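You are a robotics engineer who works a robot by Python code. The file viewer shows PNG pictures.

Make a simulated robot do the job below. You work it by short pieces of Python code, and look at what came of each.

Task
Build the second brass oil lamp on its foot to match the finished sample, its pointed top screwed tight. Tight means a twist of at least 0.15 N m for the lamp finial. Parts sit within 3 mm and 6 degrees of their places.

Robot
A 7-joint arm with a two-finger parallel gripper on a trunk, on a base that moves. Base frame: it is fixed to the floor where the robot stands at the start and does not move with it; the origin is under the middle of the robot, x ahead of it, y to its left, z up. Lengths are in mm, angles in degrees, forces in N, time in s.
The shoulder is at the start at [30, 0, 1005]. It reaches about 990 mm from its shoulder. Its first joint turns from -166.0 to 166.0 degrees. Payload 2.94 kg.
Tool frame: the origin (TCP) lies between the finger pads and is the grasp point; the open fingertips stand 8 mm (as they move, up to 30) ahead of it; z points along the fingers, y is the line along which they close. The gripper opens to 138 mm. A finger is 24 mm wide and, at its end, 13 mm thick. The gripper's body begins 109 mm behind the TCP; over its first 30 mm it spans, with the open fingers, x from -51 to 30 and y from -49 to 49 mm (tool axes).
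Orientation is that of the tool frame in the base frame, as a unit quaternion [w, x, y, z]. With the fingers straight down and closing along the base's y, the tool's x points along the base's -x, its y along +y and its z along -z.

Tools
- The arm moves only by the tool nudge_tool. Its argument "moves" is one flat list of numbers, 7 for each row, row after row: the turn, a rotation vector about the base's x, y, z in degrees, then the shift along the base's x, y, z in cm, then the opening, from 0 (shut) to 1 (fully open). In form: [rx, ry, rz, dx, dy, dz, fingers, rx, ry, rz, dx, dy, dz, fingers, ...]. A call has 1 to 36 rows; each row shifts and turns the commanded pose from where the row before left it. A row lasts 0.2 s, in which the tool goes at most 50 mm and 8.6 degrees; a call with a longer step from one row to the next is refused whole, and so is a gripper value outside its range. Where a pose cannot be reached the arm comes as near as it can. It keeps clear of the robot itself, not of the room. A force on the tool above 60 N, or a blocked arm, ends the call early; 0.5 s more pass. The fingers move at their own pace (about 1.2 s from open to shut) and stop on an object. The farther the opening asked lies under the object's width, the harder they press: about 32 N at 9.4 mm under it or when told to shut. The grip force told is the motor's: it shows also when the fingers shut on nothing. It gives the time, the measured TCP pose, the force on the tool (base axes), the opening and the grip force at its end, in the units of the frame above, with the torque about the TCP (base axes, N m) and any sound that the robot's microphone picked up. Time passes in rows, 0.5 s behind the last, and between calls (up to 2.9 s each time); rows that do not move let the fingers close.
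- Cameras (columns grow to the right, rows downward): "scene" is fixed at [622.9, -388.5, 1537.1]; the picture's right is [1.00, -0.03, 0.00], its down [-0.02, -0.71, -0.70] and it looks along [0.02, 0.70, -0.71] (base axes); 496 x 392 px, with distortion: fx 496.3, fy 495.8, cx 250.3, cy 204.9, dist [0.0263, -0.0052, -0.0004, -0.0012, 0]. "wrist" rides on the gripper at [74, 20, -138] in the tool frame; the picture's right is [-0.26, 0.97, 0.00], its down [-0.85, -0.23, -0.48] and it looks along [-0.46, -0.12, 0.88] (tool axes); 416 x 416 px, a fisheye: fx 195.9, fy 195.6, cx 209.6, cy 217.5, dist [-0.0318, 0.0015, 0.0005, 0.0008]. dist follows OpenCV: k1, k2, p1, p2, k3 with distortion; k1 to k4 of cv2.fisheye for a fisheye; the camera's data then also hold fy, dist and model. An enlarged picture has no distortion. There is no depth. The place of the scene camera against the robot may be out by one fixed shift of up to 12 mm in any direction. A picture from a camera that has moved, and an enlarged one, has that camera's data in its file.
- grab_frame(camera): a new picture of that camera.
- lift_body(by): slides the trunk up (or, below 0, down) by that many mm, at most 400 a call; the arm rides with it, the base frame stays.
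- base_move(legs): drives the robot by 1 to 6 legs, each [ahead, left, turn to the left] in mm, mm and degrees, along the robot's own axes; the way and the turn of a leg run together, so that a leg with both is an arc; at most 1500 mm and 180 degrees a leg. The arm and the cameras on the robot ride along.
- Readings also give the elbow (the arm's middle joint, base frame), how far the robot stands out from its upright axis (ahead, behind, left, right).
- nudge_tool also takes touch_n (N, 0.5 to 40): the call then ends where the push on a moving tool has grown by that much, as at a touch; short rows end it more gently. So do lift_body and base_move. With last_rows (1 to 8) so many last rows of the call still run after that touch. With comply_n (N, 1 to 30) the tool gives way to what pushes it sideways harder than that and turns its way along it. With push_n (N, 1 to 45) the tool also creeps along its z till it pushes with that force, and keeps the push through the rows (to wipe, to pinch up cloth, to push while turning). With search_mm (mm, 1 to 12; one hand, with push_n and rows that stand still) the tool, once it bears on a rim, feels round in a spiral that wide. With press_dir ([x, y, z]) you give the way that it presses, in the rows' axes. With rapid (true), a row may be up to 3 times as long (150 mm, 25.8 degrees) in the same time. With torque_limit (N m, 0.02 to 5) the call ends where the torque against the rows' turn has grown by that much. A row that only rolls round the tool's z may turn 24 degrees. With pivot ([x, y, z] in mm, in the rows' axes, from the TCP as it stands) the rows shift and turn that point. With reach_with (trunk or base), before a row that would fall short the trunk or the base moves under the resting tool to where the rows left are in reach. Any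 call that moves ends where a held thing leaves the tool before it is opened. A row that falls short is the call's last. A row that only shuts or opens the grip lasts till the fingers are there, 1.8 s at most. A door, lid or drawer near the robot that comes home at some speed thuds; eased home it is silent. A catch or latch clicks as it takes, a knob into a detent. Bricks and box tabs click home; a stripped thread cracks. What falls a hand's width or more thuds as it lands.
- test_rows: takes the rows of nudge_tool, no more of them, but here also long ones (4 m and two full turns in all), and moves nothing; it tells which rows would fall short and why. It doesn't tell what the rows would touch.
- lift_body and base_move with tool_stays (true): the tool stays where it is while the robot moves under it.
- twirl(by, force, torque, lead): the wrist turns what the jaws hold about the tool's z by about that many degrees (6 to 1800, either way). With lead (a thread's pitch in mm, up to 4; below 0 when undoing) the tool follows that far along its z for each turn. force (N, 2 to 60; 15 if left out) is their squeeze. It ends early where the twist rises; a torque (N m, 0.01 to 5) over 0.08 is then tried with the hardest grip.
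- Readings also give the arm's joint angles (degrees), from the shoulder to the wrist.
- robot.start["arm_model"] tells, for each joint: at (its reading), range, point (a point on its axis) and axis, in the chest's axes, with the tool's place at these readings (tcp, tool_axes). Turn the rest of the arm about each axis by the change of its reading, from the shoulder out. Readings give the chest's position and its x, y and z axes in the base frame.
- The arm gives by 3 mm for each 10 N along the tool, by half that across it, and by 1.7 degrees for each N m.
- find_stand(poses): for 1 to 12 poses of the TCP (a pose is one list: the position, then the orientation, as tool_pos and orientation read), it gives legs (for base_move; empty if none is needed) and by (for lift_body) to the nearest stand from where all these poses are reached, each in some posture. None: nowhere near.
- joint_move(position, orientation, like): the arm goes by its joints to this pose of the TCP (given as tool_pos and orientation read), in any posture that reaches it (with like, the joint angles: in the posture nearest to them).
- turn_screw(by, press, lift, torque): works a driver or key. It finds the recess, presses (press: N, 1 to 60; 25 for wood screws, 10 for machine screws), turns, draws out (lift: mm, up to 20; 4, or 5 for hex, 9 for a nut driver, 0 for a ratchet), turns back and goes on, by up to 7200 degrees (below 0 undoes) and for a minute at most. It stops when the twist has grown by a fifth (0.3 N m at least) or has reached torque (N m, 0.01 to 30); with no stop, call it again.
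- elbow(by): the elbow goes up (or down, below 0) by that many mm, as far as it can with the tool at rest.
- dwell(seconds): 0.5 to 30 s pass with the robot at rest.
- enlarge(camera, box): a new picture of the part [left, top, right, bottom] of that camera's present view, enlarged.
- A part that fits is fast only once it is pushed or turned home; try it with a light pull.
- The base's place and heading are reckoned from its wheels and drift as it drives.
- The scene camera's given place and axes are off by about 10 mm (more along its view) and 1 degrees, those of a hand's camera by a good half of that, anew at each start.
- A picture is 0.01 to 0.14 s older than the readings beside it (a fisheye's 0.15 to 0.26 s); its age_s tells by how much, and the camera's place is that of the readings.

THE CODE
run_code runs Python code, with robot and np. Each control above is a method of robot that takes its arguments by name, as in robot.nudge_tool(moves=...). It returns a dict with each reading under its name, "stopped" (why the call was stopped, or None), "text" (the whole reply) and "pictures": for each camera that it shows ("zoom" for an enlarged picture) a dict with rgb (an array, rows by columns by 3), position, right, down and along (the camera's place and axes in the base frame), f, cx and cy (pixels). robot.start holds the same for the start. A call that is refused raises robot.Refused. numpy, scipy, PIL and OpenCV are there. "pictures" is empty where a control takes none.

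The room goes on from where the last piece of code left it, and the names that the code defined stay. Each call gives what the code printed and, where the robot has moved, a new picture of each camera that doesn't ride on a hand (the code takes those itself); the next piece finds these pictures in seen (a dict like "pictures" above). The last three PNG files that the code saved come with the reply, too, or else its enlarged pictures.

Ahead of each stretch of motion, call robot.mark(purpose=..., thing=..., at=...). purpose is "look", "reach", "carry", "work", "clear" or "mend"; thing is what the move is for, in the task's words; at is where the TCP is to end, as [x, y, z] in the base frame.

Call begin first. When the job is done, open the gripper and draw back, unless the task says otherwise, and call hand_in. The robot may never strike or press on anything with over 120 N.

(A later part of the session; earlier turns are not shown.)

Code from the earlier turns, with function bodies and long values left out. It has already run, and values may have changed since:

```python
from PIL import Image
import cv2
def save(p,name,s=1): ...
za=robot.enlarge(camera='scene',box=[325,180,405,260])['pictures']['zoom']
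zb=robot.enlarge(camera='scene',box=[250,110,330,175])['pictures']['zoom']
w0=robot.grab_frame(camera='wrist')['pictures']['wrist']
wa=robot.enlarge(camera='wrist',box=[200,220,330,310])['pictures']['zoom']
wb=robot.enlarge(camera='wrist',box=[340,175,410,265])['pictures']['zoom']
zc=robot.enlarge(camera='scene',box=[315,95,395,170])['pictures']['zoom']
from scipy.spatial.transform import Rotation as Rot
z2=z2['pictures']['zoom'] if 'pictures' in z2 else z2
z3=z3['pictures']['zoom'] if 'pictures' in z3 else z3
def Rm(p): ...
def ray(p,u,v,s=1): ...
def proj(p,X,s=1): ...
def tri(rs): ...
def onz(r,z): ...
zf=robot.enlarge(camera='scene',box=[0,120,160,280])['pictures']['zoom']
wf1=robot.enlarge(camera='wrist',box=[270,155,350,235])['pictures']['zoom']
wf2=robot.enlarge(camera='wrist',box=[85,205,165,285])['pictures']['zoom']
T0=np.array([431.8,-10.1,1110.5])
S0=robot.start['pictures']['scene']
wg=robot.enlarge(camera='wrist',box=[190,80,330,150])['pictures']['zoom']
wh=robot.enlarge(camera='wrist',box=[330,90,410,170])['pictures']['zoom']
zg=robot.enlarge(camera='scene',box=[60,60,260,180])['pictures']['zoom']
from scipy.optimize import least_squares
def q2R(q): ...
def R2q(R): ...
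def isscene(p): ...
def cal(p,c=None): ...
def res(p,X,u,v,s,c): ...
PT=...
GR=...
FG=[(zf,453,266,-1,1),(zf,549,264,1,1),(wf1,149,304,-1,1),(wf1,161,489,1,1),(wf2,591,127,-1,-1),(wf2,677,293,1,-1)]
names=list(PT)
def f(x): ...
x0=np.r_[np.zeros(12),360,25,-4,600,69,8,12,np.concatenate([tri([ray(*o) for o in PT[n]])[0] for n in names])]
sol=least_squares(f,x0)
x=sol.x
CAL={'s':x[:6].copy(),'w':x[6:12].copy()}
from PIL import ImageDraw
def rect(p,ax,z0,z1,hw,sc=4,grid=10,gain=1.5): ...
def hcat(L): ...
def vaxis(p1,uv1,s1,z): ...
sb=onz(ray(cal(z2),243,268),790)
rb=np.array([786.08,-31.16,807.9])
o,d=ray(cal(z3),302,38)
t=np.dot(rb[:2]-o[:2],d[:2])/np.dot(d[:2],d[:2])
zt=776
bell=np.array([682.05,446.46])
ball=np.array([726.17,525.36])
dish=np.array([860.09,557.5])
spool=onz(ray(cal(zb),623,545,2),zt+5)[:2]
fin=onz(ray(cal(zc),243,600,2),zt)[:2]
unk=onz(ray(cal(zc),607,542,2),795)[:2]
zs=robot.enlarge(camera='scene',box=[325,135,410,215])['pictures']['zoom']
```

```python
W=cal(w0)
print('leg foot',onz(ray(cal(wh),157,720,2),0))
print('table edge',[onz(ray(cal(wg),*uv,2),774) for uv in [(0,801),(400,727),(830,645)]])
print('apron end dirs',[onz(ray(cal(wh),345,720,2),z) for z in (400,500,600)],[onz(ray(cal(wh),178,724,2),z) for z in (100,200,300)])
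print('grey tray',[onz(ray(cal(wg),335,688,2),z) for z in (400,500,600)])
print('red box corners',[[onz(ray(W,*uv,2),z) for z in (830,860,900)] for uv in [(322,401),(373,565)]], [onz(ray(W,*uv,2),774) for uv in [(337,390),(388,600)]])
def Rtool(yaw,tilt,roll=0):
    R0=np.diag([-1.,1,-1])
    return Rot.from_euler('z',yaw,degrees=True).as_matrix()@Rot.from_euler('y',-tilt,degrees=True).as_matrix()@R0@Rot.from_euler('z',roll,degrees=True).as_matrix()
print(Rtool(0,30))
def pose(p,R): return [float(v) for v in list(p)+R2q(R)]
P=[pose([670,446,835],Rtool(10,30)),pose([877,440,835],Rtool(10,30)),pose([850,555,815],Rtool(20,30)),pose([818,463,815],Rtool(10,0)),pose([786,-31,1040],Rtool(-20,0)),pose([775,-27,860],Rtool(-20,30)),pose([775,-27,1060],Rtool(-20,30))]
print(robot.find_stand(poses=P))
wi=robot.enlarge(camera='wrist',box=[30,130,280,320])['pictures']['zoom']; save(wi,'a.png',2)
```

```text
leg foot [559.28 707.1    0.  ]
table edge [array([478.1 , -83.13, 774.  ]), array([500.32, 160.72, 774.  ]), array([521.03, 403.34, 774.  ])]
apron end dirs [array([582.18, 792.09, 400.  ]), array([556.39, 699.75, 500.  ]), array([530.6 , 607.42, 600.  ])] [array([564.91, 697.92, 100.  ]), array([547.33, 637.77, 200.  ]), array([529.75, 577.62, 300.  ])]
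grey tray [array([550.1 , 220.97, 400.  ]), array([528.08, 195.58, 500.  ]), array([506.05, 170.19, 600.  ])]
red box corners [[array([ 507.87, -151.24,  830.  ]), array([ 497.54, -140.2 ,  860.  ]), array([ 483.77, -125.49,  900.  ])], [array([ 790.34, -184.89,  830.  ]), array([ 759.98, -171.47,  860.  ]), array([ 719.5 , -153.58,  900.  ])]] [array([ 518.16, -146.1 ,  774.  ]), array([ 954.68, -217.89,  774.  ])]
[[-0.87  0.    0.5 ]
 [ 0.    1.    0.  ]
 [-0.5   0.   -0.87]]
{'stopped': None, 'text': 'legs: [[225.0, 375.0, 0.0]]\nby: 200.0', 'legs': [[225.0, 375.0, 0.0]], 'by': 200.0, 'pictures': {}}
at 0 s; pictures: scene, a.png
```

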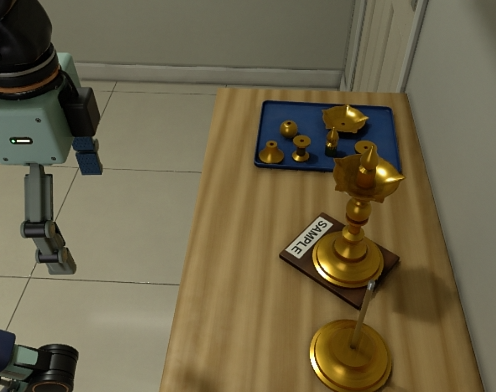

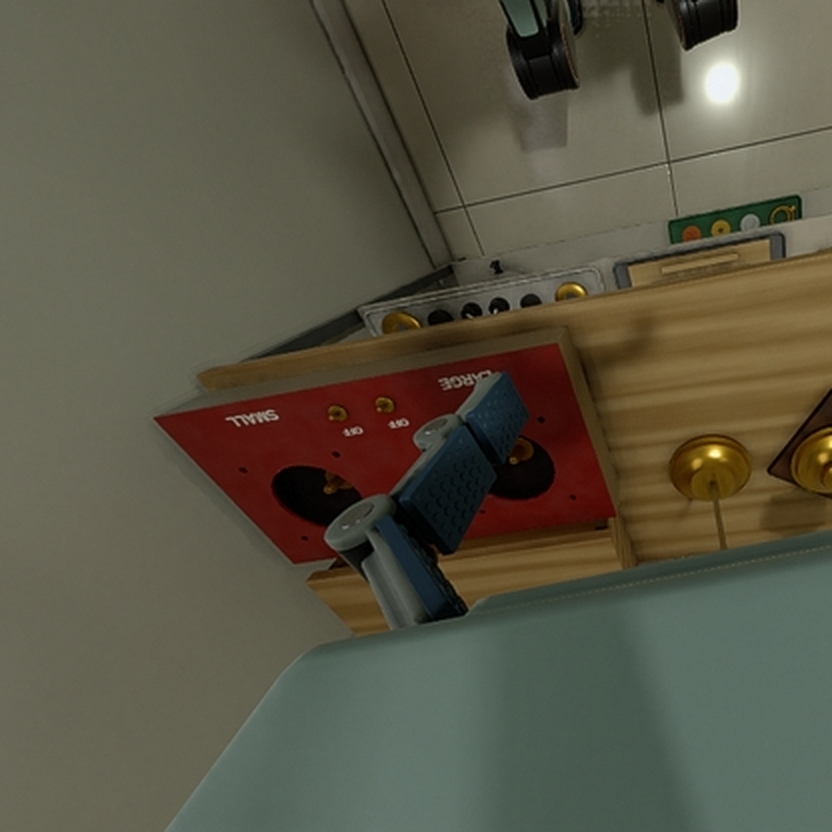

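```python
AM=robot.start['arm_model']
def FK(q,chest):
    R=np.eye(3);t=np.zeros(3); pts=[]
    for i in range(7):
        a=np.array(AM['axis'][i]);a=a/np.linalg.norm(a);p=np.array(AM['point'][i])
        pts.append(R@p+t+chest)
        Ri=Rot.from_rotvec(a*np.radians(q[i]-AM['at'][i])).as_matrix()
        t=t+R@(p-Ri@p);R=R@Ri
    return R@np.array(AM['tcp'])+t+chest, R@np.array(AM['tool_axes']).T, pts
lo,hi=np.array(AM['range']).T
def IK(p,R,chest,q0):
    def g(q):
        P,Rr,_=FK(q,chest)
        return np.r_[P-p,Rot.from_matrix(Rr@R.T).as_rotvec()*300,(q-q0)*0.004]
    s=least_squares(g,np.clip(q0,lo+1,hi-1),bounds=(lo,hi)); return s.x,np.linalg.norm(s.fun[:6])
TT={'bell':([670,446,835],Rtool(10,30)),'cup':([877,440,835],Rtool(10,30)),'dish':([850,555,815],Rtool(20,30)),'fin':([818,463,815],Rtool(10,0)),'finrod':([786,-31,1040],Rtool(-20,0)),'rodlo':([775,-27,860],Rtool(-20,30)),'rodhi':([775,-27,1060],Rtool(-20,30)),'front':([640,160,1060],Rtool(-10,30))}
np.set_printoptions(precision=0,suppress=True)
for ch in ([180,250,1130],[200,250,1160],[200,300,1200]):
    print(ch)
    for k,(p,R) in TT.items():
        yaw=np.degrees(np.arctan2(p[1]-ch[1],p[0]-ch[0]-30))
        q,e=IK(np.array(p,float),R,np.array(ch,float),np.array([-yaw,40,0,60,0,60,0.])); print('  ',k,q,round(e,1))
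np.set_printoptions(precision=2,suppress=True)
```

```text
[180, 250, 1130]
   bell [-38.  37. -12. 128.  14. -13.   6.] 0.0
   cup [-22.  53.  -6.  87.   3.  10.   6.] 0.0
   dish [-31.  57.  -6.  82.   3.  11.   6.] 0.0
   fin [-20.  64.  -2.  61.   2.  55.   8.] 0.0
   finrod [26. 48.  1. 53. -1. 79. -6.] 0.0
   rodlo [ 33.  44.   7. 103.  -4.   4.  -6.] 0.0
   rodhi [ 32.  24.   5.  97.   4.  29. -10.] 0.0
   front [ 11.  -4.  -1. 133.   3.  21.  -6.] 0.0
[200, 250, 1160]
   bell [-38.  41.  -9. 130.  15. -19.   7.] 0.0
   cup [-23.  55.  -7.  91.   4.   5.   6.] 0.0
   dish [-32.  59.  -6.  86.   4.   6.   6.] 0.0
   fin [-21.  64.  -2.  67.   2.  49.   9.] 0.0
   finrod [28. 45.  1. 63. -1. 72. -6.] 0.0
   rodlo [ 35.  46.   8. 106.  -6.  -1.  -5.] 0.0
   rodhi [ 35.  24.   7. 103.   4.  24. -12.] 0.0
   front [ 11.  -3.  -2. 139.   6.  15.  -9.] 0.0
[200, 300, 1200]
   bell [-25.  47.  -4. 131.   9. -28.   5.] 0.0
   cup [-14.  59.  -2.  92.   2.  -1.   2.] 0.0
   dish [-25.  62.  -2.  89.   2.  -1.   2.] 0.0
   fin [-16.  66.  -1.  70.   2.  44.   5.] 0.0
   finrod [ 32.  52.   2.  57.  -2.  71. -10.] 0.0
   rodlo [42. 54. 11. 99. -9. -1. -9.] 0.0
   rodhi [ 43.  31.  12.  99.   2.  21. -16.] 0.0
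   front [ 39.   5.  17. 139.  34.   9. -45.] 0.0
at 0 s; pictures: none, as the robot has not moved
```

```python
TT={'bell':([670,446,835],Rtool(15,28)),'spool':([740,446,835],Rtool(15,20)),'cup':([880,440,830],Rtool(15,22)),'dish':([850,555,815],Rtool(25,22)),'fin':([818,463,815],Rtool(15,0)),'finrod':([786,-31,1030],Rtool(-20,0)),'rodlo':([775,-27,860],Rtool(-25,28)),'rodhi':([775,-27,1060],Rtool(-25,28)),'front':([680,160,1060],Rtool(-10,28)),'finfront':([700,160,1040],Rtool(-10,0))}
np.set_printoptions(precision=0,suppress=True)
for ch in ([180,230,1005],[195,230,1005],[195,230,1050],[180,200,1050]):
    print(ch)
    for k,(p,R) in TT.items():
        yaw=np.degrees(np.arctan2(p[1]-ch[1],p[0]-ch[0]-30))
        q,e=IK(np.array(p,float),R,np.array(ch,float),np.array([-yaw,40,0,60,0,60,0.])); print('  ',k,q,round(e,1))
np.set_printoptions(precision=2,suppress=True)
def rowsto(p0,R0,p1,R1,g):
    return list(Rot.from_matrix(R1@R0.T).as_rotvec(degrees=True))+list((np.array(p1)-p0)/10)+[g]
for k,(p,R) in TT.items():
    r=robot.test_rows(moves=[float(v) for v in rowsto(T0,Rtool(0,0),np.array(p)-[190,220,0],R,1)])
    print(k,r['text'])
```

```text
[180, 230, 1005]
   bell [-45.  19. -19. 125.  -2.   9.  16.] 0.0
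   spool [-28.  29.  -5. 105.  -1.  27.   9.] 0.0
   cup [-19.  46.  -1.  75.  -0.  37.   3.] 0.0
   dish [-28.  49.  -1.  71.  -0.  38.   2.] 0.0
   fin [-21.  55.  -1.  57.   1.  68.   5.] 0.0
   finrod [25. 48.  1. 34. -0. 98. -4.] 0.0
   rodlo [ 24.  29.  -1. 102.  -0.  21.   1.] 0.0
   rodhi [24. 18. -0. 84. -0. 50.  1.] 0.0
   front [  8.  -5.   1. 112.  -1.  46.   3.] 0.0
   finfront [ 8. 18. -0. 82.  0. 80.  2.] 0.0
[195, 230, 1005]
   bell [-49.  18. -22. 127.  -3.   9.  17.] 0.0
   spool [-29.  27.  -6. 108.  -1.  26.  10.] 0.0
   cup [-19.  44.  -2.  79.  -0.  35.   3.] 0.0
   dish [-29.  47.  -1.  75.  -0.  36.   3.] 0.0
   fin [-22.  52.  -1.  63.   1.  66.   6.] 0.0
   finrod [25. 43.  1. 43. -1. 94. -5.] 0.0
   rodlo [ 25.  27.   0. 105.   0.  20.  -0.] 0.0
   rodhi [25. 16.  0. 87.  0. 50. -0.] 0.0
   front [  9.  -7.   1. 114.  -1.  46.   2.] 0.0
   finfront [ 8. 16. -0. 85.  0. 79.  2.] 0.0
[195, 230, 1050]
   bell [-46.  24. -19. 128.   7.   1.   9.] 0.0
   spool [-30.  32.  -6. 109.   0.  20.   9.] 0.0
   cup [-19.  47.  -2.  80.   0.  30.   3.] 0.0
   dish [-29.  51.  -2.  76.   0.  31.   3.] 0.0
   fin [-22.  55.  -1.  64.   1.  61.   6.] 0.0
   finrod [25. 42.  1. 52. -1. 86. -5.] 0.0
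   rodlo [ 25.  32.   0. 106.  -0.  14.  -0.] 0.0
   rodhi [25. 17.  0. 92.  0. 43. -0.] 0.0
   front [  9.  -6.   1. 120.  -1.  38.   2.] 0.0
   finfront [ 8. 17. -0. 91.  0. 72.  2.] 0.0
[180, 200, 1050]
   bell [-50.  28. -20. 123.   6.   4.  13.] 0.0
   spool [-33.  35.  -8. 103.   1.  23.  12.] 0.0
   cup [-22.  51.  -3.  73.   0.  34.   6.] 0.0
   dish [-31.  56.  -2.  67.   0.  36.   5.] 0.0
   fin [-24.  60.  -1.  54.   1.  66.   8.] 0.0
   finrod [22. 43.  0. 51. -0. 86. -2.] 0.0
   rodlo [ 18.  32.  -4. 106.   0.  14.   4.] 0.0
   rodhi [20. 17. -1. 92. -2. 43.  5.] 0.0
   front [  5.  -4.   2. 118.  -5.  38.  10.] 0.0
   finfront [ 4. 19. -1. 88.  0. 73.  5.] 0.0
bell every row is in reach
spool every row is in reach
cup every row is in reach
dish every row is in reach
fin every row is in reach
finrod every row is in reach
rodlo every row is in reach
rodhi every row is in reach
front every row is in reach
finfront every row is in reach
at 0 s; pictures: scene
```

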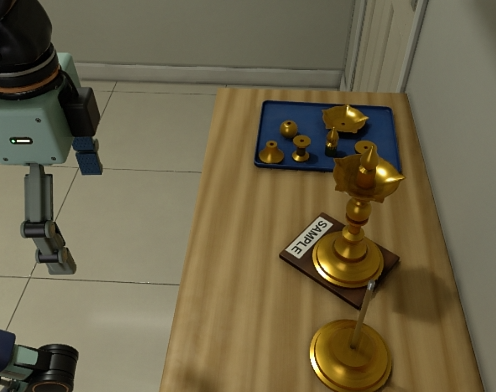

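```python
robot.mark(purpose='reach',thing='bell-shaped stem piece of the lamp',at=[668,446,836])
r=robot.base_move(legs=[[185,220,0]])
print(r['text'])
w1=robot.grab_frame(camera='wrist')['pictures']['wrist']; save(w1,'w.png',2)
R1=r
```

```text
clock: 2.6
tool_pos: [612.5, 206.2, 1111.5]
orientation: [0.0, -0.002, 1.0, 0.0]
ft_force: [-0.6, 0.9, -0.4]
torque: [0.02, -0.03, 0.02]
width: 137.8
finger_force: 0.0
joint angles: [-7.2, 2.8, -9.1, 89.5, 0.4, 87.8, -1.9]
elbow: [264.0, 218.2, 1361.5]
trunk travel left (down, up): [-225.0, 229.0]
robot x, y, heading: [185.1, 216.9, 0.1]
stands out: [483.0, 283.0, 283.0, 283.0]
chest position: [181.1, 214.9, 1004.5]
chest axes: [[1.0, 0.0028, 0.0002], [-0.0028, 1.0, 0.0002], [-0.0002, -0.0002, 1.0]]
at 3 s; pictures: scene, w.png
```

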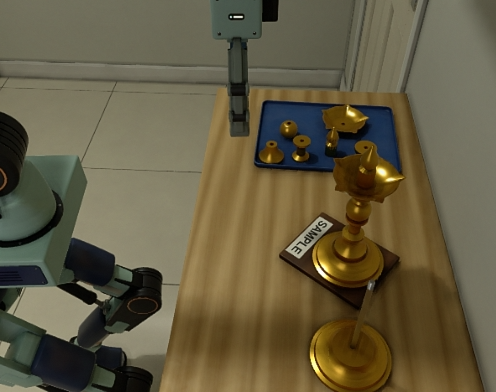

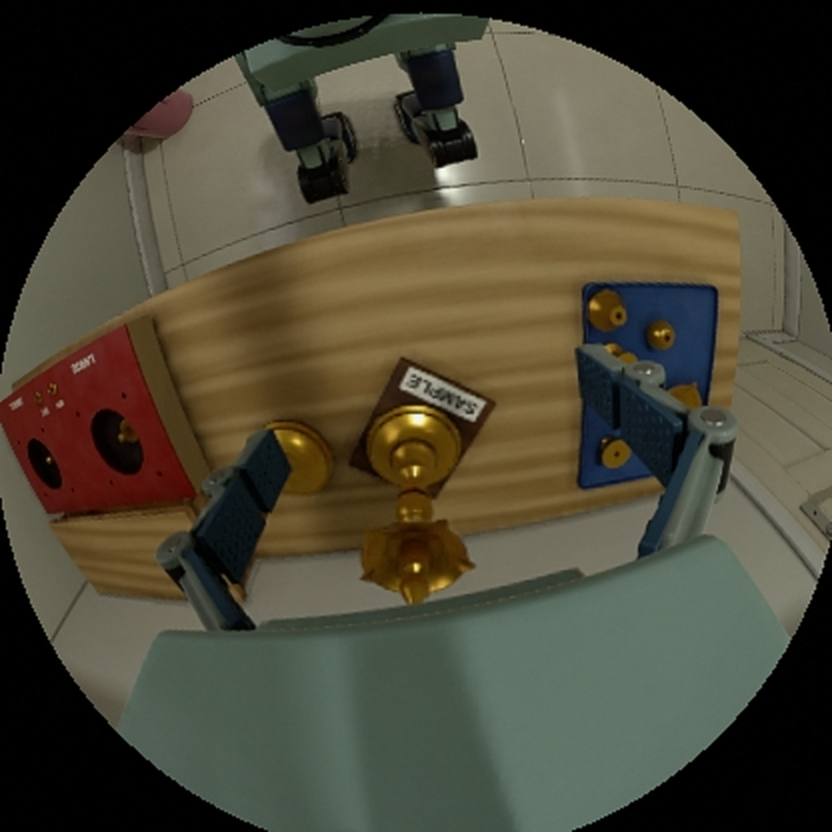

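```python
def Z(cam,box): return robot.enlarge(camera=cam,box=[float(b) for b in box])['pictures']['zoom']
w1a=Z('wrist',[165,172,255,305]); w1b=Z('wrist',[285,132,365,190]); w1c=Z('wrist',[280,205,335,255])
save(w1a,'a.png',2);save(w1b,'b.png',2);save(w1c,'c.png',2)
```

```text
at 3 s; pictures: a.png, b.png, c.png
```

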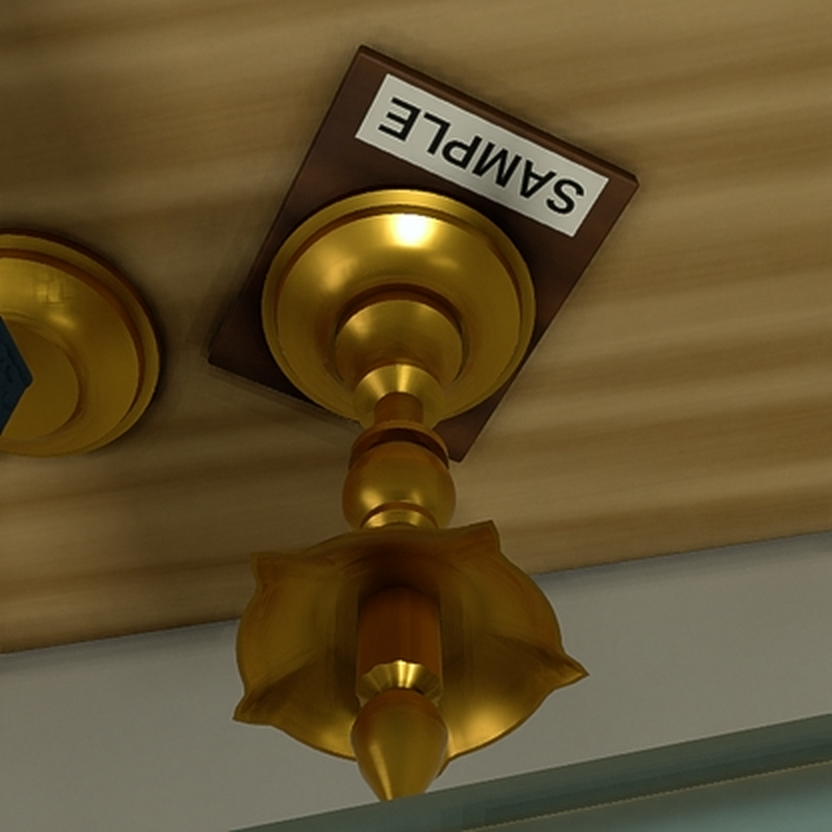

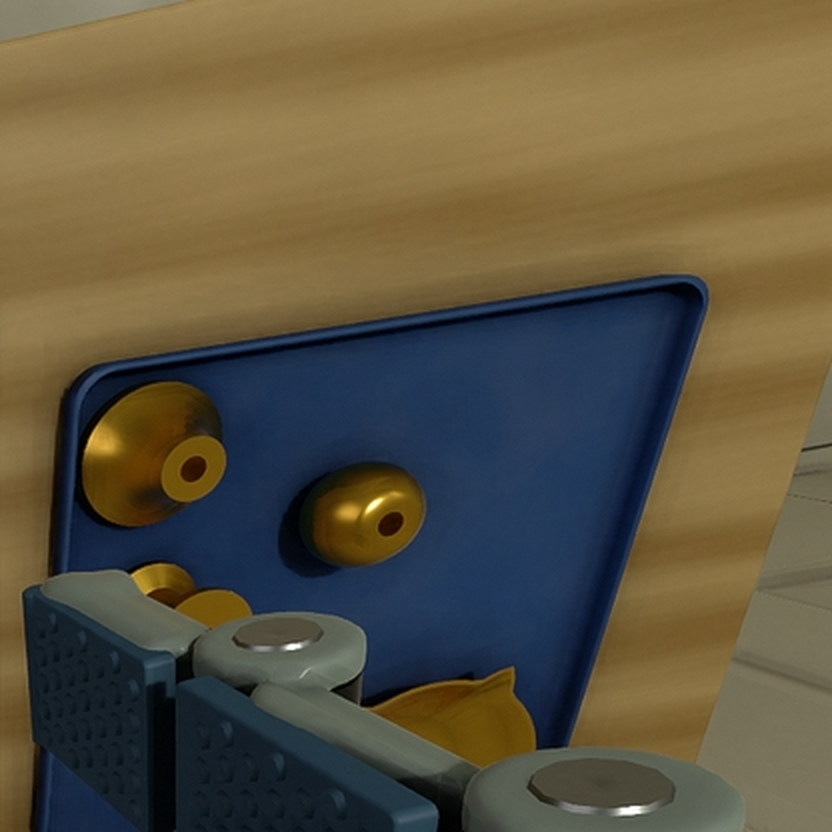

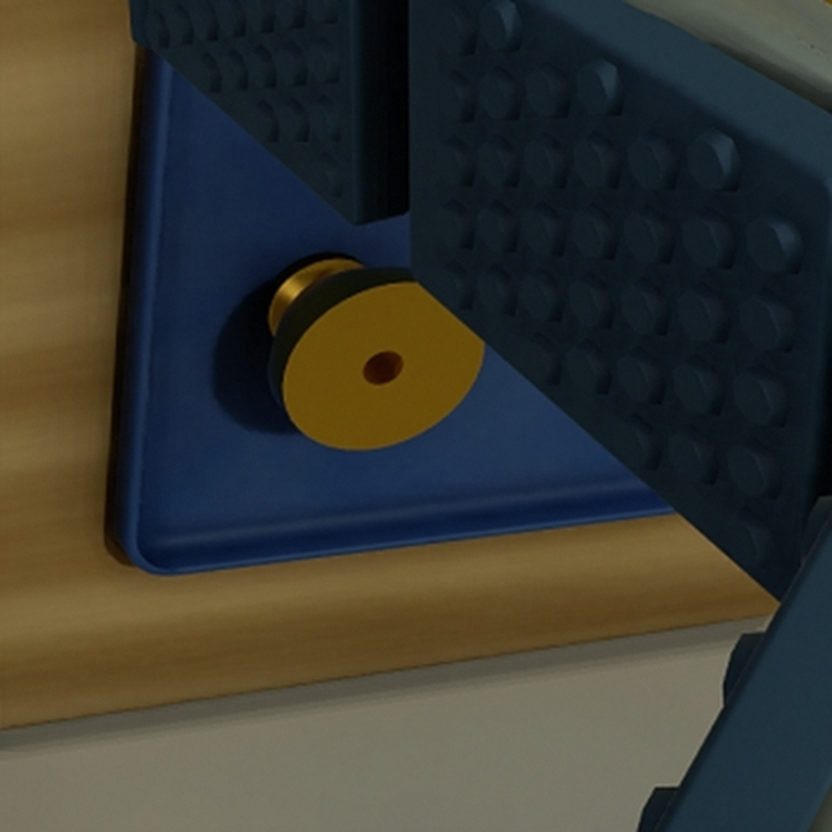

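```python
s1a=Z('scene',[195,0,295,145]); s1b=Z('scene',[275,205,355,275]); w1d=Z('wrist',[230,70,390,125])
save(s1a,'a.png',2);save(s1b,'b.png',2);save(w1d,'c.png',2)
```

```text
at 3 s; pictures: a.png, b.png, c.png
```

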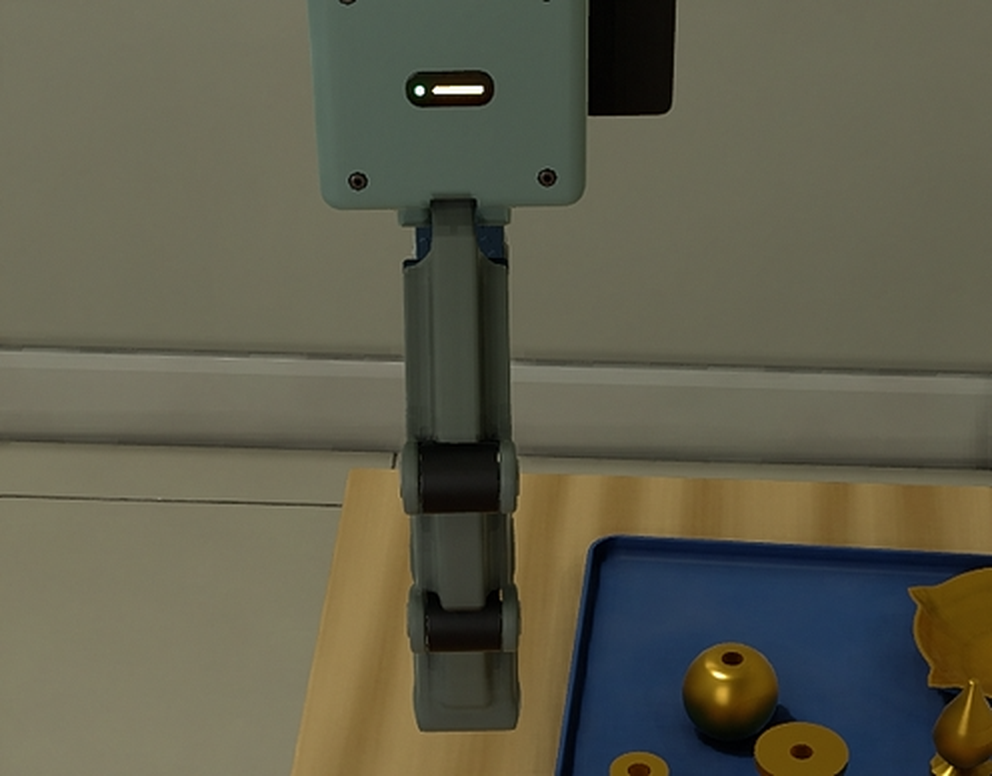

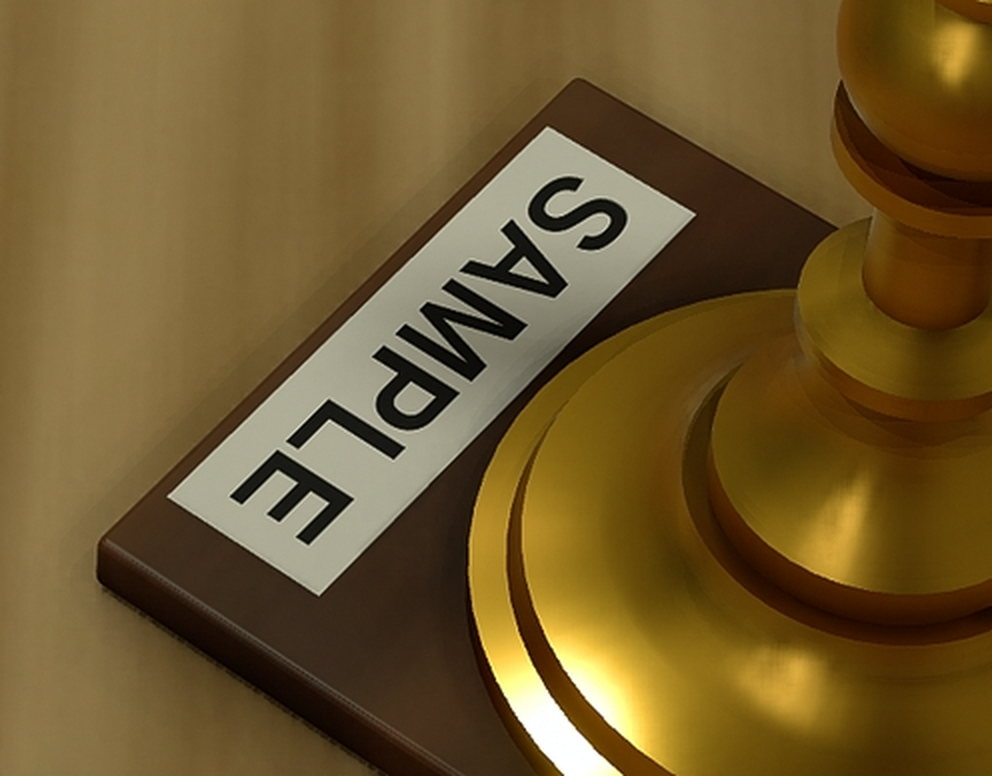

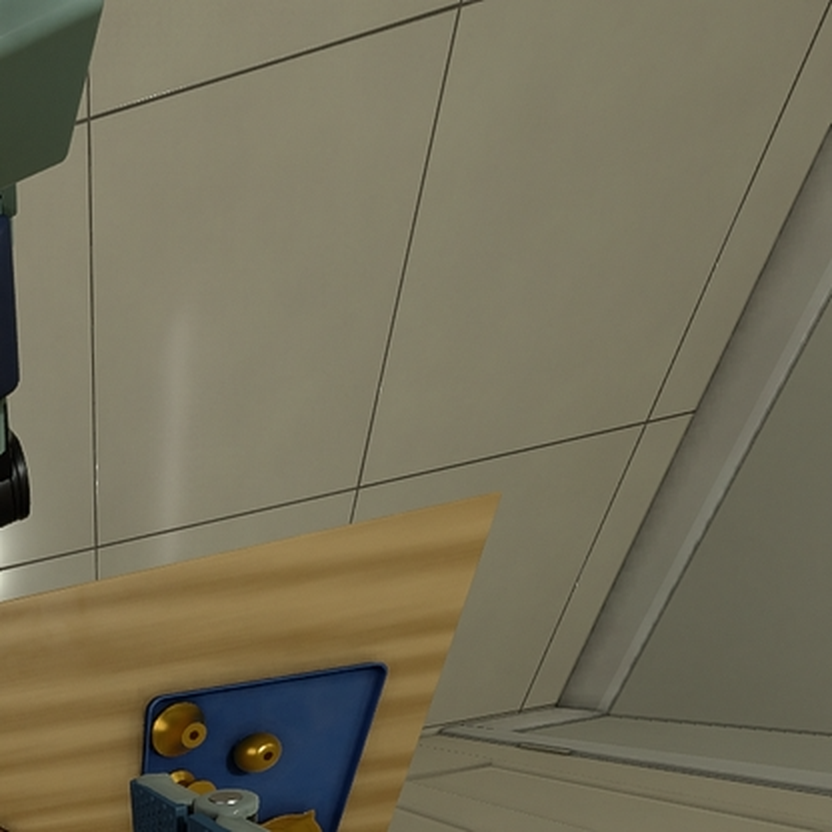

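```python
ST={0:(np.array(robot.start['tool_pos']),q2R(robot.start['orientation'])),1:(np.array(R1['tool_pos']),q2R(R1['orientation']))}
OB=[]  # (pic,station,name,u,v,sigma_mrad)
def add(p,st,L,s=2,sig=1.2):
    for n,(u,v) in L.items(): OB.append((p,st,n,(u+.5)/s-.5,(v+.5)/s-.5,sig))
for n,(a,b) in PT.items():
    if n in('bl','bt','bb'): continue
    add(a[0],0,{n:a[1:3]},a[3],0.8); add(b[0],0,{n:b[1:3]},b[3],1.5)
for p,u,v,i,j in GR: add(p,0,{('g',i,j):(u,v)})
add(w1d,1,{('g',-1,1):(89,119),('g',-1,2):(460,6),('g',0,1):(96,548),('g',0,2):(358,487),('g',0,3):(646,422),'tcorner':(502,492)},sig=1.5)
add(s1b,1,{'l1':(547,127),'l2':(696,214),'l3':(320,596),'l4':(167,496)},sig=.6)
add(wa,0,{'l1':(650,213),'l2':(614,254),'l3':(465,186),'l4':(499,142)})
add(w1a,1,{'l1':(608,179),'l2':(572,237),'l3':(356,136),'l4':(388,73),'sd1':(250,553),'sd2':(494,520),'sd3':(588,676),'sd5':(233,719)})
# sample dish tips in scene zoom zs (from the rectified view)
def unrect(p,ax,px,py,z1,hw,sc):
    q=cal(p); d=np.array([ax[0]-q['position'][0],ax[1]-q['position'][1],0]); d/=np.linalg.norm(d); e=np.array([d[1],-d[0],0])
    return proj(q,np.array([ax[0],ax[1],z1-py/sc])+e*(px/sc-hw))[0]
add(zs,0,{'sd1':unrect(zs,sb,481-400,608,1080,60,5),'sd2':unrect(zs,sb,432-400,277,1080,60,5),'sd5':unrect(zs,sb,866-400,645,1080,60,5),'stip':unrect(zs,sb,696-400,92,1080,60,5)},s=1,sig=.8)
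OB=[o for o in OB if o[2]!='stip' and o[2]!='sd3']
add(w1b,1,{'bell':(193,469),'ball':(391,524),'dtipL':(514,666)})
add(w1c,1,{'cup':(383,368)}); add(zc,0,{'cup':(607,542)},sig=.6)
add(zf,0,{('t','f++'):(453,266),('t','f-+'):(549,264),('t','s1'):(88,191),('t','s2'):(317,187),('t','led'):(125,103)},sig=.8)
add(s1a,1,{('t','s1'):(358,181),('t','s2'):(546,177),('t','led'):(420,91)},sig=.8)
add(wf1,0,{('t','f++'):(149,304),('t','f-+'):(161,489)},sig=3); add(wf2,0,{('t','f+-'):(591,127),('t','f--'):(677,293)},sig=3)
TP={'f++':[12,69,8],'f-+':[-12,69,8],'f+-':[12,-69,8],'f--':[-12,-69,8],'s1':[22,-49,-117],'s2':[-22,-49,-117],'led':[8,-49,-143]}
WP={}
def BA(verbose=True):
    global CAL,WP,TPF,STC
    wn=sorted({o[2] for o in OB if isinstance(o[2],str)}); tn=sorted({o[2][1] for o in OB if o[2][0]=='t' and not isinstance(o[2],str)})
    sts=sorted(ST)
    for n in wn:
        if n not in WP: WP[n]=tri([ray(cal(o[0]),o[3],o[4]) for o in OB if o[2]==n])[0]
    pre=[]
    for p,st,n,u,v,sg in OB:
        o,d=ray(p,u,v); R=Rm(p); U,_,Vt=np.linalg.svd(R); Rn=U@Vt; dc=np.linalg.solve(R,d); dc/=np.linalg.norm(dc)
        pre.append((isscene(p),o,Rn,dc))
    def unpack(x):
        i=16; S={s:x[i+6*k:i+6*k+6] for k,s in enumerate(sts)}; i+=6*len(sts)
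        Wp={n:x[i+3*k:i+3*k+3] for k,n in enumerate(wn)}; i+=3*len(wn)
        Tp={n:x[i+3*k:i+3*k+3] for k,n in enumerate(tn)}
        return S,Wp,Tp
    def f(x):
        S,Wp,Tp=unpack(x); gx,gy,ga,gs=x[12:16]
        r=[x[:3]/1.,x[3:6]/13.,x[6:9]/.6,x[9:12]/5,[(gs-600)/1]]
        SR={s:Rot.from_rotvec(np.radians(S[s][:3])).as_matrix() for s in sts}
        for s in sts: r.append(S[s]/(np.array([.1,.1,.3,5,5,.7]) if s==0 else np.array([.08,.08,.08,.4,.4,.4])))
        Rs=Rot.from_rotvec(np.radians(x[:3])).as_matrix(); Rw=Rot.from_rotvec(np.radians(x[6:9])).as_matrix()
        for (p,st,n,u,v,sg),(sc,o,Rn,dc) in zip(OB,pre):
            tp,tR=ST[st]
            if sc: oo=o+Rn@x[3:6]; dd=Rn@Rs@dc
            else: oo=SR[st]@(o+Rn@x[9:12]-tp)+tp+S[st][3:]; dd=SR[st]@Rn@Rw@dc
            if isinstance(n,str): X=Wp[n]
            elif n[0]=='g':
                a=np.radians(ga);i,j=n[1:];X=np.array([gx+gs*(i*np.cos(a)-j*np.sin(a)),gy+gs*(i*np.sin(a)+j*np.cos(a)),0])
            else: X=SR[st]@tR@Tp[n[1]]+tp+S[st][3:]
            e=X-oo; e/=np.linalg.norm(e); r.append((e-dd)*1000/sg)
        for n in tn:
            r.append((Tp[n]-TP[n])/(np.array([.4,.5,.8]) if n[0]=='f' else 15))
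        r.append([(Tp['s1'][0]+Tp['s2'][0])/.3,(Tp['s1'][1]+49)/1,(Tp['s2'][1]-Tp['s1'][1])/.2,(Tp['s2'][2]-Tp['s1'][2])/.2,(Tp['led'][1]-Tp['s1'][1])/1])
        for grp in (['l1','l2','l3','l4'],['sd1','sd2','sd5'],['dtipL','dtipT','dtipR']):
            r.append([(Wp[g][2]-Wp[grp[0]][2])/.5 for g in grp[1:]])
        r.append(EXTRA(Wp))
        return np.concatenate(r)
    x0=np.r_[CAL['s'],CAL['w'],368,36,-4.8,600,np.zeros(6*len(sts)),np.concatenate([WP[n] for n in wn]),np.concatenate([TP[n] for n in tn])]
    sol=least_squares(f,x0,loss='soft_l1',f_scale=2,x_scale='jac',max_nfev=30); x=sol.x
    S,Wp,Tp=unpack(x); WP.update({k:v.copy() for k,v in Wp.items()}); TPF=Tp; STC=S
    CAL={'s':x[:6].copy(),'w':x[6:12].copy()}
    sd=np.sqrt(np.diag(np.linalg.inv(sol.jac.T@sol.jac))); _,sW,_=unpack(sd)
    if verbose:
        print('cost',sol.cost,'n',len(sol.fun),'\nscene',x[:6],sd[:6],'\nwrist',x[6:12],sd[6:12],x[12:16])
        for s in sts: print('st',s,S[s])
        for n in wn: print(n,Wp[n],sW[n])
        print(Tp)
        k=13+6*len(sts); rr=np.linalg.norm(sol.fun[k:k+3*len(OB)].reshape(-1,3),axis=1)
        print('worst',[(OB[i][2],OB[i][1],isscene(OB[i][0]),round(rr[i],1)) for i in np.argsort(-rr)[:6]])
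EXTRA=lambda Wp:[0.]
BA()
```

```text
cost 13.440791464874948 n 263 
scene [-1.53 -0.76 -0.11 -1.51 12.26  3.14] [0.09 0.18 0.21 2.55 1.7  4.1 ] 
wrist [ 0.04  0.53  0.54 -3.48  5.94 -2.08] [0.16 0.16 0.2  0.65 0.55 0.88] [362.41  34.21  -4.67 600.43]
st 0 [-0.06  0.1   0.   -3.05 -1.58  0.01]
st 1 [ 0.03 -0.09 -0.    0.02  0.02 -0.03]
ball [720.17 522.65 816.86] [1.82 2.39 2.84]
bell [676.37 444.12 821.38] [1.46 1.78 2.6 ]
cup [882.15 434.38 815.53] [2.11 2.14 2.91]
dish [853.22 554.65 787.14] [2.61 3.82 3.61]
dtipL [804.86 589.9  802.64] [2.21 2.73 2.89]
dtipR [913.05 556.86 802.6 ] [2.67 3.13 2.91]
dtipT [871.09 611.81 802.68] [2.66 3.37 2.91]
l1 [763.56 257.58 789.59] [1.28 1.1  2.44]
l2 [787.64 236.5  789.68] [1.37 1.15 2.48]
l3 [714.15 154.68 789.55] [1.15 1.   2.45]
l4 [690.16 175.84 789.56] [1.08 0.95 2.44]
rodbase [781.23 -32.22 808.69] [1.84 1.86 3.05]
sd1 [ 750.26  119.07 1003.85] [1.16 0.98 1.48]
sd2 [ 757.62  189.94 1003.88] [1.12 0.88 1.48]
sd5 [ 814.71   90.8  1003.72] [1.5  1.2  1.54]
tcorner [548.11 733.66 774.1 ] [2.53 4.75 3.79]
{'f++': array([12.03, 68.87,  8.17]), 'f+-': array([ 11.85, -68.98,   7.8 ]), 'f-+': array([-12.06,  68.99,   8.38]), 'f--': array([-12.03, -69.04,   7.88]), 'led': array([   6.78,  -48.15, -141.94]), 's1': array([  20.98,  -48.1 , -121.36]), 's2': array([ -20.92,  -48.08, -121.36])}
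worst [('rodbase', 0, np.False_, np.float64(1.4)), ('rodbase', 0, np.True_, np.float64(0.9)), (('t', 's2'), 1, np.True_, np.float64(0.9)), ('l2', 0, np.False_, np.float64(0.9)), ('l4', 0, np.False_, np.float64(0.8)), ('dtipL', 0, np.False_, np.float64(0.8))]
at 3 s; pictures: none, as the robot has not moved
```

```python
from scipy.spatial.transform import Slerp
LAST=R1; G=1.0
def cur(): return np.array(LAST['tool_pos'],float),q2R(LAST['orientation'])
def fillet(pts,rad):
    pts=[np.array(p,float) for p in pts]; out=[pts[0]]
    for i in range(1,len(pts)-1):
        a,b,c=pts[i-1],pts[i],pts[i+1]; r=rad[i-1] if hasattr(rad,'__len__') else rad
        la=min(r,np.linalg.norm(b-a)*(.5 if i>1 else .9)); lc=min(r,np.linalg.norm(c-b)*(.5 if i<len(pts)-2 else .9))
        A=b+(a-b)/np.linalg.norm(a-b)*la; Cc=b+(c-b)/np.linalg.norm(c-b)*lc
        out+=[(1-t)**2*A+2*t*(1-t)*b+t*t*Cc for t in np.linspace(0,1,21)]
    return np.array(out+[pts[-1]])
def plan(pts,R1_=None,g=None,step=38,rad=80,rspan=(0,1),gspan=(0,.8),ramp=3,start=None,nmin=1):
    p0,R0=start or cur(); R1_=R0 if R1_ is None else R1_; g=G if g is None else g
    P=fillet([p0]+list(pts),rad); s=np.r_[0,np.cumsum(np.linalg.norm(np.diff(P,axis=0),axis=1))]; L=s[-1]
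    rv=Rot.from_matrix(R1_@R0.T).as_rotvec(degrees=True)
    for n in range(nmin,80):
        k=np.arange(n)+1; w=np.minimum(1,np.minimum(k,n+1-k)/(ramp+1)); t=np.r_[0,np.cumsum(w)/w.sum()]
        Q=np.array([np.interp(t*L,s,P[:,i]) for i in range(3)]).T
        a=np.clip((t-rspan[0])/(rspan[1]-rspan[0]),0,1)
        if L/w.sum()<=step and np.max(np.diff(a))*np.linalg.norm(rv)<=7.5: break
    b=np.clip((t-gspan[0])/(gspan[1]-gspan[0]),0,1)
    rows=[list(rv*(a[i+1]-a[i]))+list((Q[i+1]-Q[i])/10)+[G+(g-G)*b[i+1]] for i in range(n)]
    return rows
def run(rows,show=True,**kw):
    global LAST,G
    LAST=robot.nudge_tool(moves=[float(v) for r in rows for v in r],**kw); G=rows[-1][6]
    if show: brief()
    return LAST
def ypr(R):
    z=R[:,2]; y=R[:,1]
    return np.array([np.degrees(np.arctan2(-y[0],y[1])),np.degrees(np.arccos(-z[2])),np.degrees(np.arcsin(y[2]))])
def brief():
    r=LAST; skip=('elbow','trunk','stands','chest axes','robot x')
    print(' | '.join(l for l in r['text'].split('\n') if not l.startswith(skip)),'| yaw,tilt,roll',ypr(cur()[1]))
def test(rows): print(len(rows),robot.test_rows(moves=[float(v) for r in rows for v in r])['text'])
TIP=29.5
Rb=Rtool(15,28)
gb=WP['bell']+[0,0,-12]-TIP*Rb[:,2]
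pre=gb-60*Rb[:,2]
rows=plan([pre],Rb,0.42); print(gb,pre); test(rows)
robot.mark(purpose='reach',thing='bell-shaped stem piece of the lamp',at=[float(v) for v in gb])
run(rows)
ST[2]=cur()
w2=robot.grab_frame(camera='wrist')['pictures']['wrist']; save(w2,'w.png',2)
```

```text
[662.99 440.54 835.42] [635.79 433.25 888.4 ]
12 every row is in reach
clock: 5.4 | tool_pos: [637.6, 433.5, 889.3] | orientation: [0.24, -0.125, 0.962, 0.031] | ft_force: [-0.2, -0.4, 0.7] | torque: [-0.01, 0.02, 0.03] | width: 58.0 | finger_force: 0.0 | joint angles: [-27.7, 8.4, 3.9, 127.4, -26.4, 19.1, 39.9] | joints allow a turn about the tool's z of: [220.0, -250.0] | chest position: [181.4, 215.2, 1004.5] | yaw,tilt,roll [14.8  28.01 -0.02]
at 5 s; pictures: scene, w.png
```

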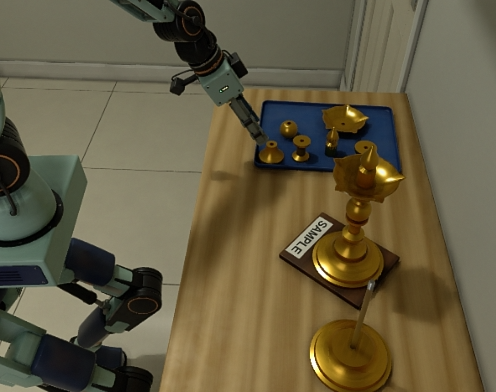

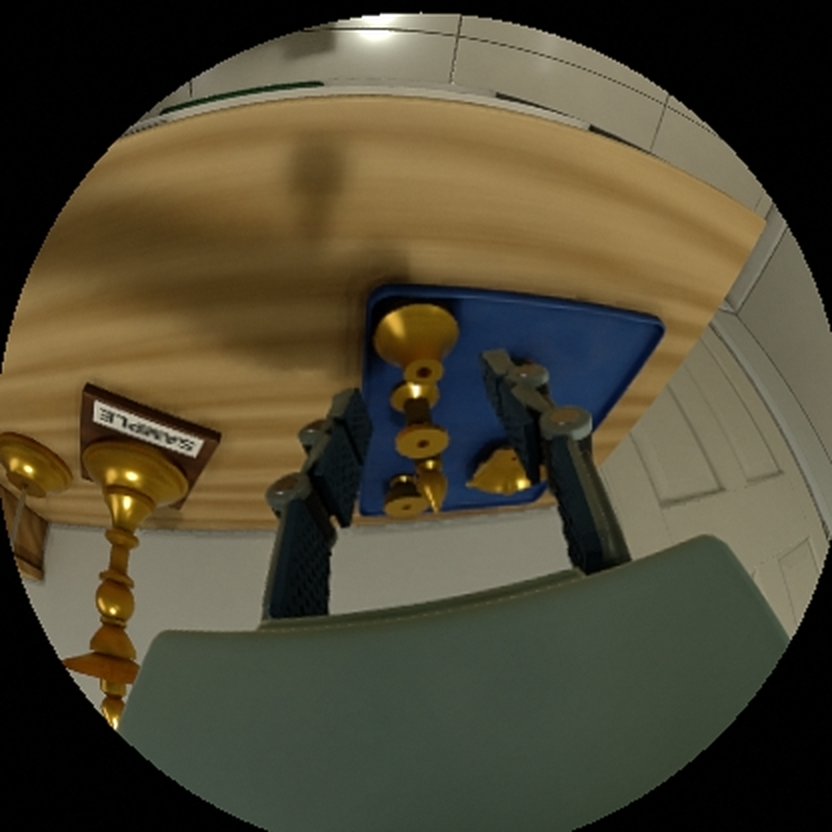

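```python
w2a=Z('wrist',[165,145,275,265]); w2b=Z('wrist',[20,185,115,370]); s2a=Z('scene',[195,60,305,170])
save(w2a,'a.png',2);save(w2b,'b.png',2);save(s2a,'c.png',2)
for n in ('bell','cup','dish'): print(n,proj(cal(w2a),WP[n],2))
```

```text
bell [[350.74 297.98]]
cup [[297.66 739.25]]
dish [[653.93 578.74]]
at 5 s; pictures: a.png, b.png, c.png
```

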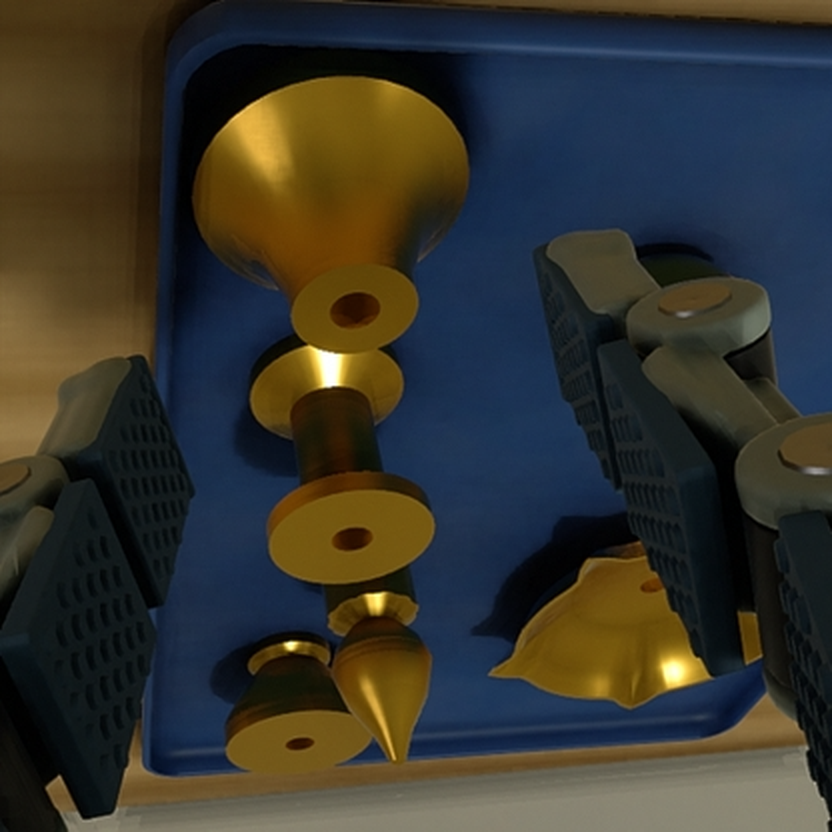

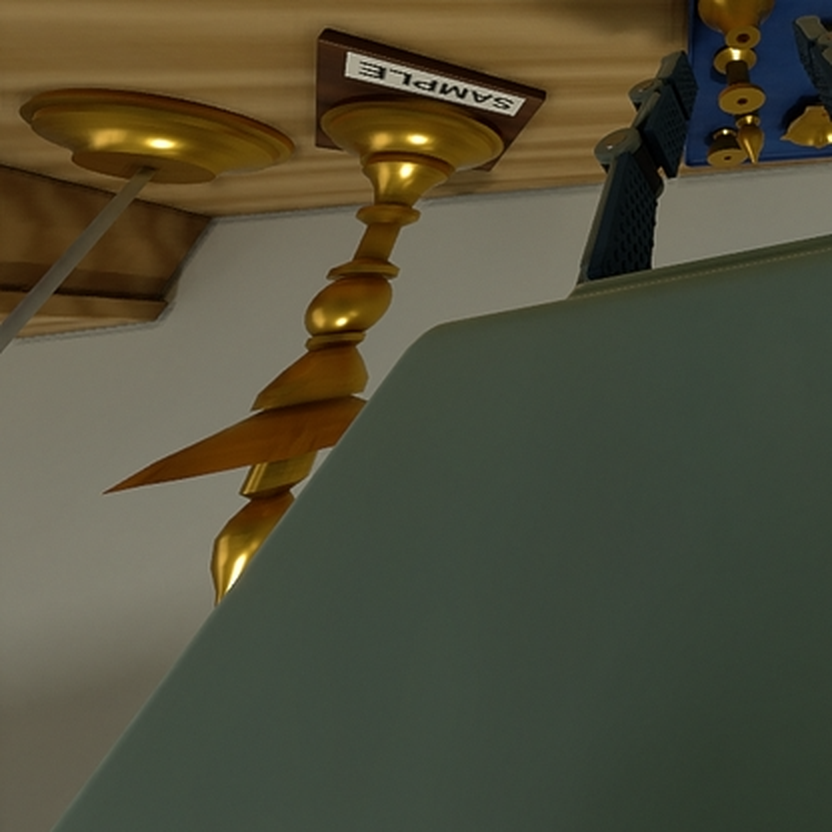

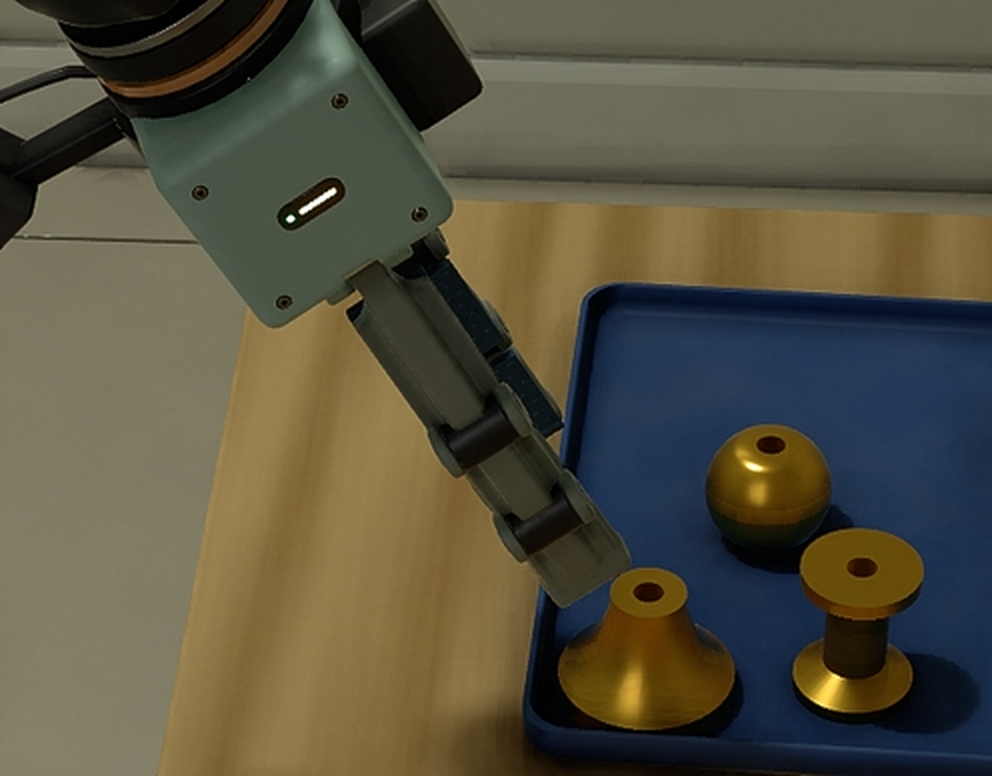

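```python
w2c=Z('wrist',[40,190,110,250]); w2d=Z('wrist',[2,205,42,275])
save(w2c,'a.png',2); save(w2d,'b.png',2)
add(w2a,2,{'bell':(354.5,310),'spool':(352,539),'cup':(299,744),'fintip':(398,762)},sig=1)
add(zb,0,{'spool':(638,363)},sig=.6); add(zc,0,{'fintip':(277,334)},sig=.8)
add(s2a,2,{('t','s1'):(283,302),('t','s2'):(419,214),('t','led'):(290,218)},sig=.8)
def intool(p,u,v,s,st,axis,val):
    o,d=ray(cal(p),u,v,s); tp,tR=ST[st] if not isinstance(st,tuple) else st; o=tR.T@(o-tp); d=tR.T@d
    return o+d*(val-o[axis])/d[axis]
BA()
print(intool(w2a,533,252,2,2,0,12),intool(w2a,143,357,2,2,0,12),intool(w2a,195,493,2,2,0,-12))
print(intool(w2a,143,357,2,2,1,-29),intool(w2a,195,493,2,2,1,-29),intool(s2a,548,437,2,2,1,29),intool(s2a,563,428,2,2,1,29))
```

```text
cost 16.964913241151407 n 296 
scene [-1.53 -0.46  0.09 -5.11 11.37  2.98] [0.07 0.12 0.18 1.93 1.53 2.84] 
wrist [-0.05  0.4   0.8  -2.96  5.77 -2.56] [0.15 0.13 0.16 0.58 0.54 0.83] [364.1   36.31  -5.   600.4 ]
st 0 [-0.05  0.11 -0.05 -3.64 -0.02 -0.08]
st 1 [ 0.07 -0.13 -0.02  0.38  0.14  0.07]
st 2 [-0.02 -0.   -0.02 -0.34 -0.14 -0.06]
ball [723.14 522.77 817.48] [1.33 1.99 2.19]
bell [679.02 444.81 821.79] [1.   0.66 1.06]
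cup [884.78 433.65 816.36] [1.36 0.98 1.31]
dish [856.54 553.89 788.02] [2.09 3.41 2.91]
dtipL [808.33 589.61 803.4 ] [1.6  2.07 1.99]
dtipR [916.48 555.96 803.36] [2.01 2.57 2.02]
dtipT [874.82 611.12 803.44] [1.98 2.74 2.02]
fintip [812.97 455.25 856.39] [1.42 0.85 1.09]
l1 [764.98 257.25 790.47] [1.07 0.91 1.54]
l2 [788.95 236.03 790.57] [1.15 0.96 1.58]
l3 [714.93 154.62 790.43] [1.08 0.86 1.57]
l4 [691.05 175.9  790.43] [1.01 0.82 1.56]
rodbase [780.84 -32.65 809.63] [1.68 1.51 2.37]
sd1 [ 750.4   118.71 1004.74] [0.99 0.88 1.08]
sd2 [ 758.2   189.53 1004.75] [0.94 0.79 1.08]
sd5 [ 814.76   90.07 1004.65] [1.21 1.05 1.13]
spool [744.85 445.06 830.01] [1.13 0.71 1.04]
tcorner [552.33 734.53 774.7 ] [1.56 4.44 3.4 ]
{'f++': array([11.87, 69.05,  7.79]), 'f+-': array([ 11.91, -69.  ,   7.87]), 'f-+': array([-12.21,  69.12,   8.  ]), 'f--': array([-11.99, -69.1 ,   7.89]), 'led': array([   6.8 ,  -48.65, -143.2 ]), 's1': array([  20.96,  -48.57, -122.6 ]), 's2': array([ -20.84,  -48.56, -122.59])}
worst [('rodbase', 0, np.False_, np.float64(1.5)), ('rodbase', 0, np.True_, np.float64(1.0)), ('l2', 0, np.False_, np.float64(0.9)), (('t', 's2'), 1, np.True_, np.float64(0.9)), ('dtipL', 0, np.False_, np.float64(0.9)), ('bell', 1, np.False_, np.float64(0.8))]
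[12.  30.6 29.7] [ 12.   -28.13  30.73] [-12.   -28.31  31.42]
[ 10.86 -29.    34.13] [-13.28 -29.    34.13] [-5.58 29.   29.41] [-10.9   29.    29.56]
at 5 s; pictures: a.png, b.png
```

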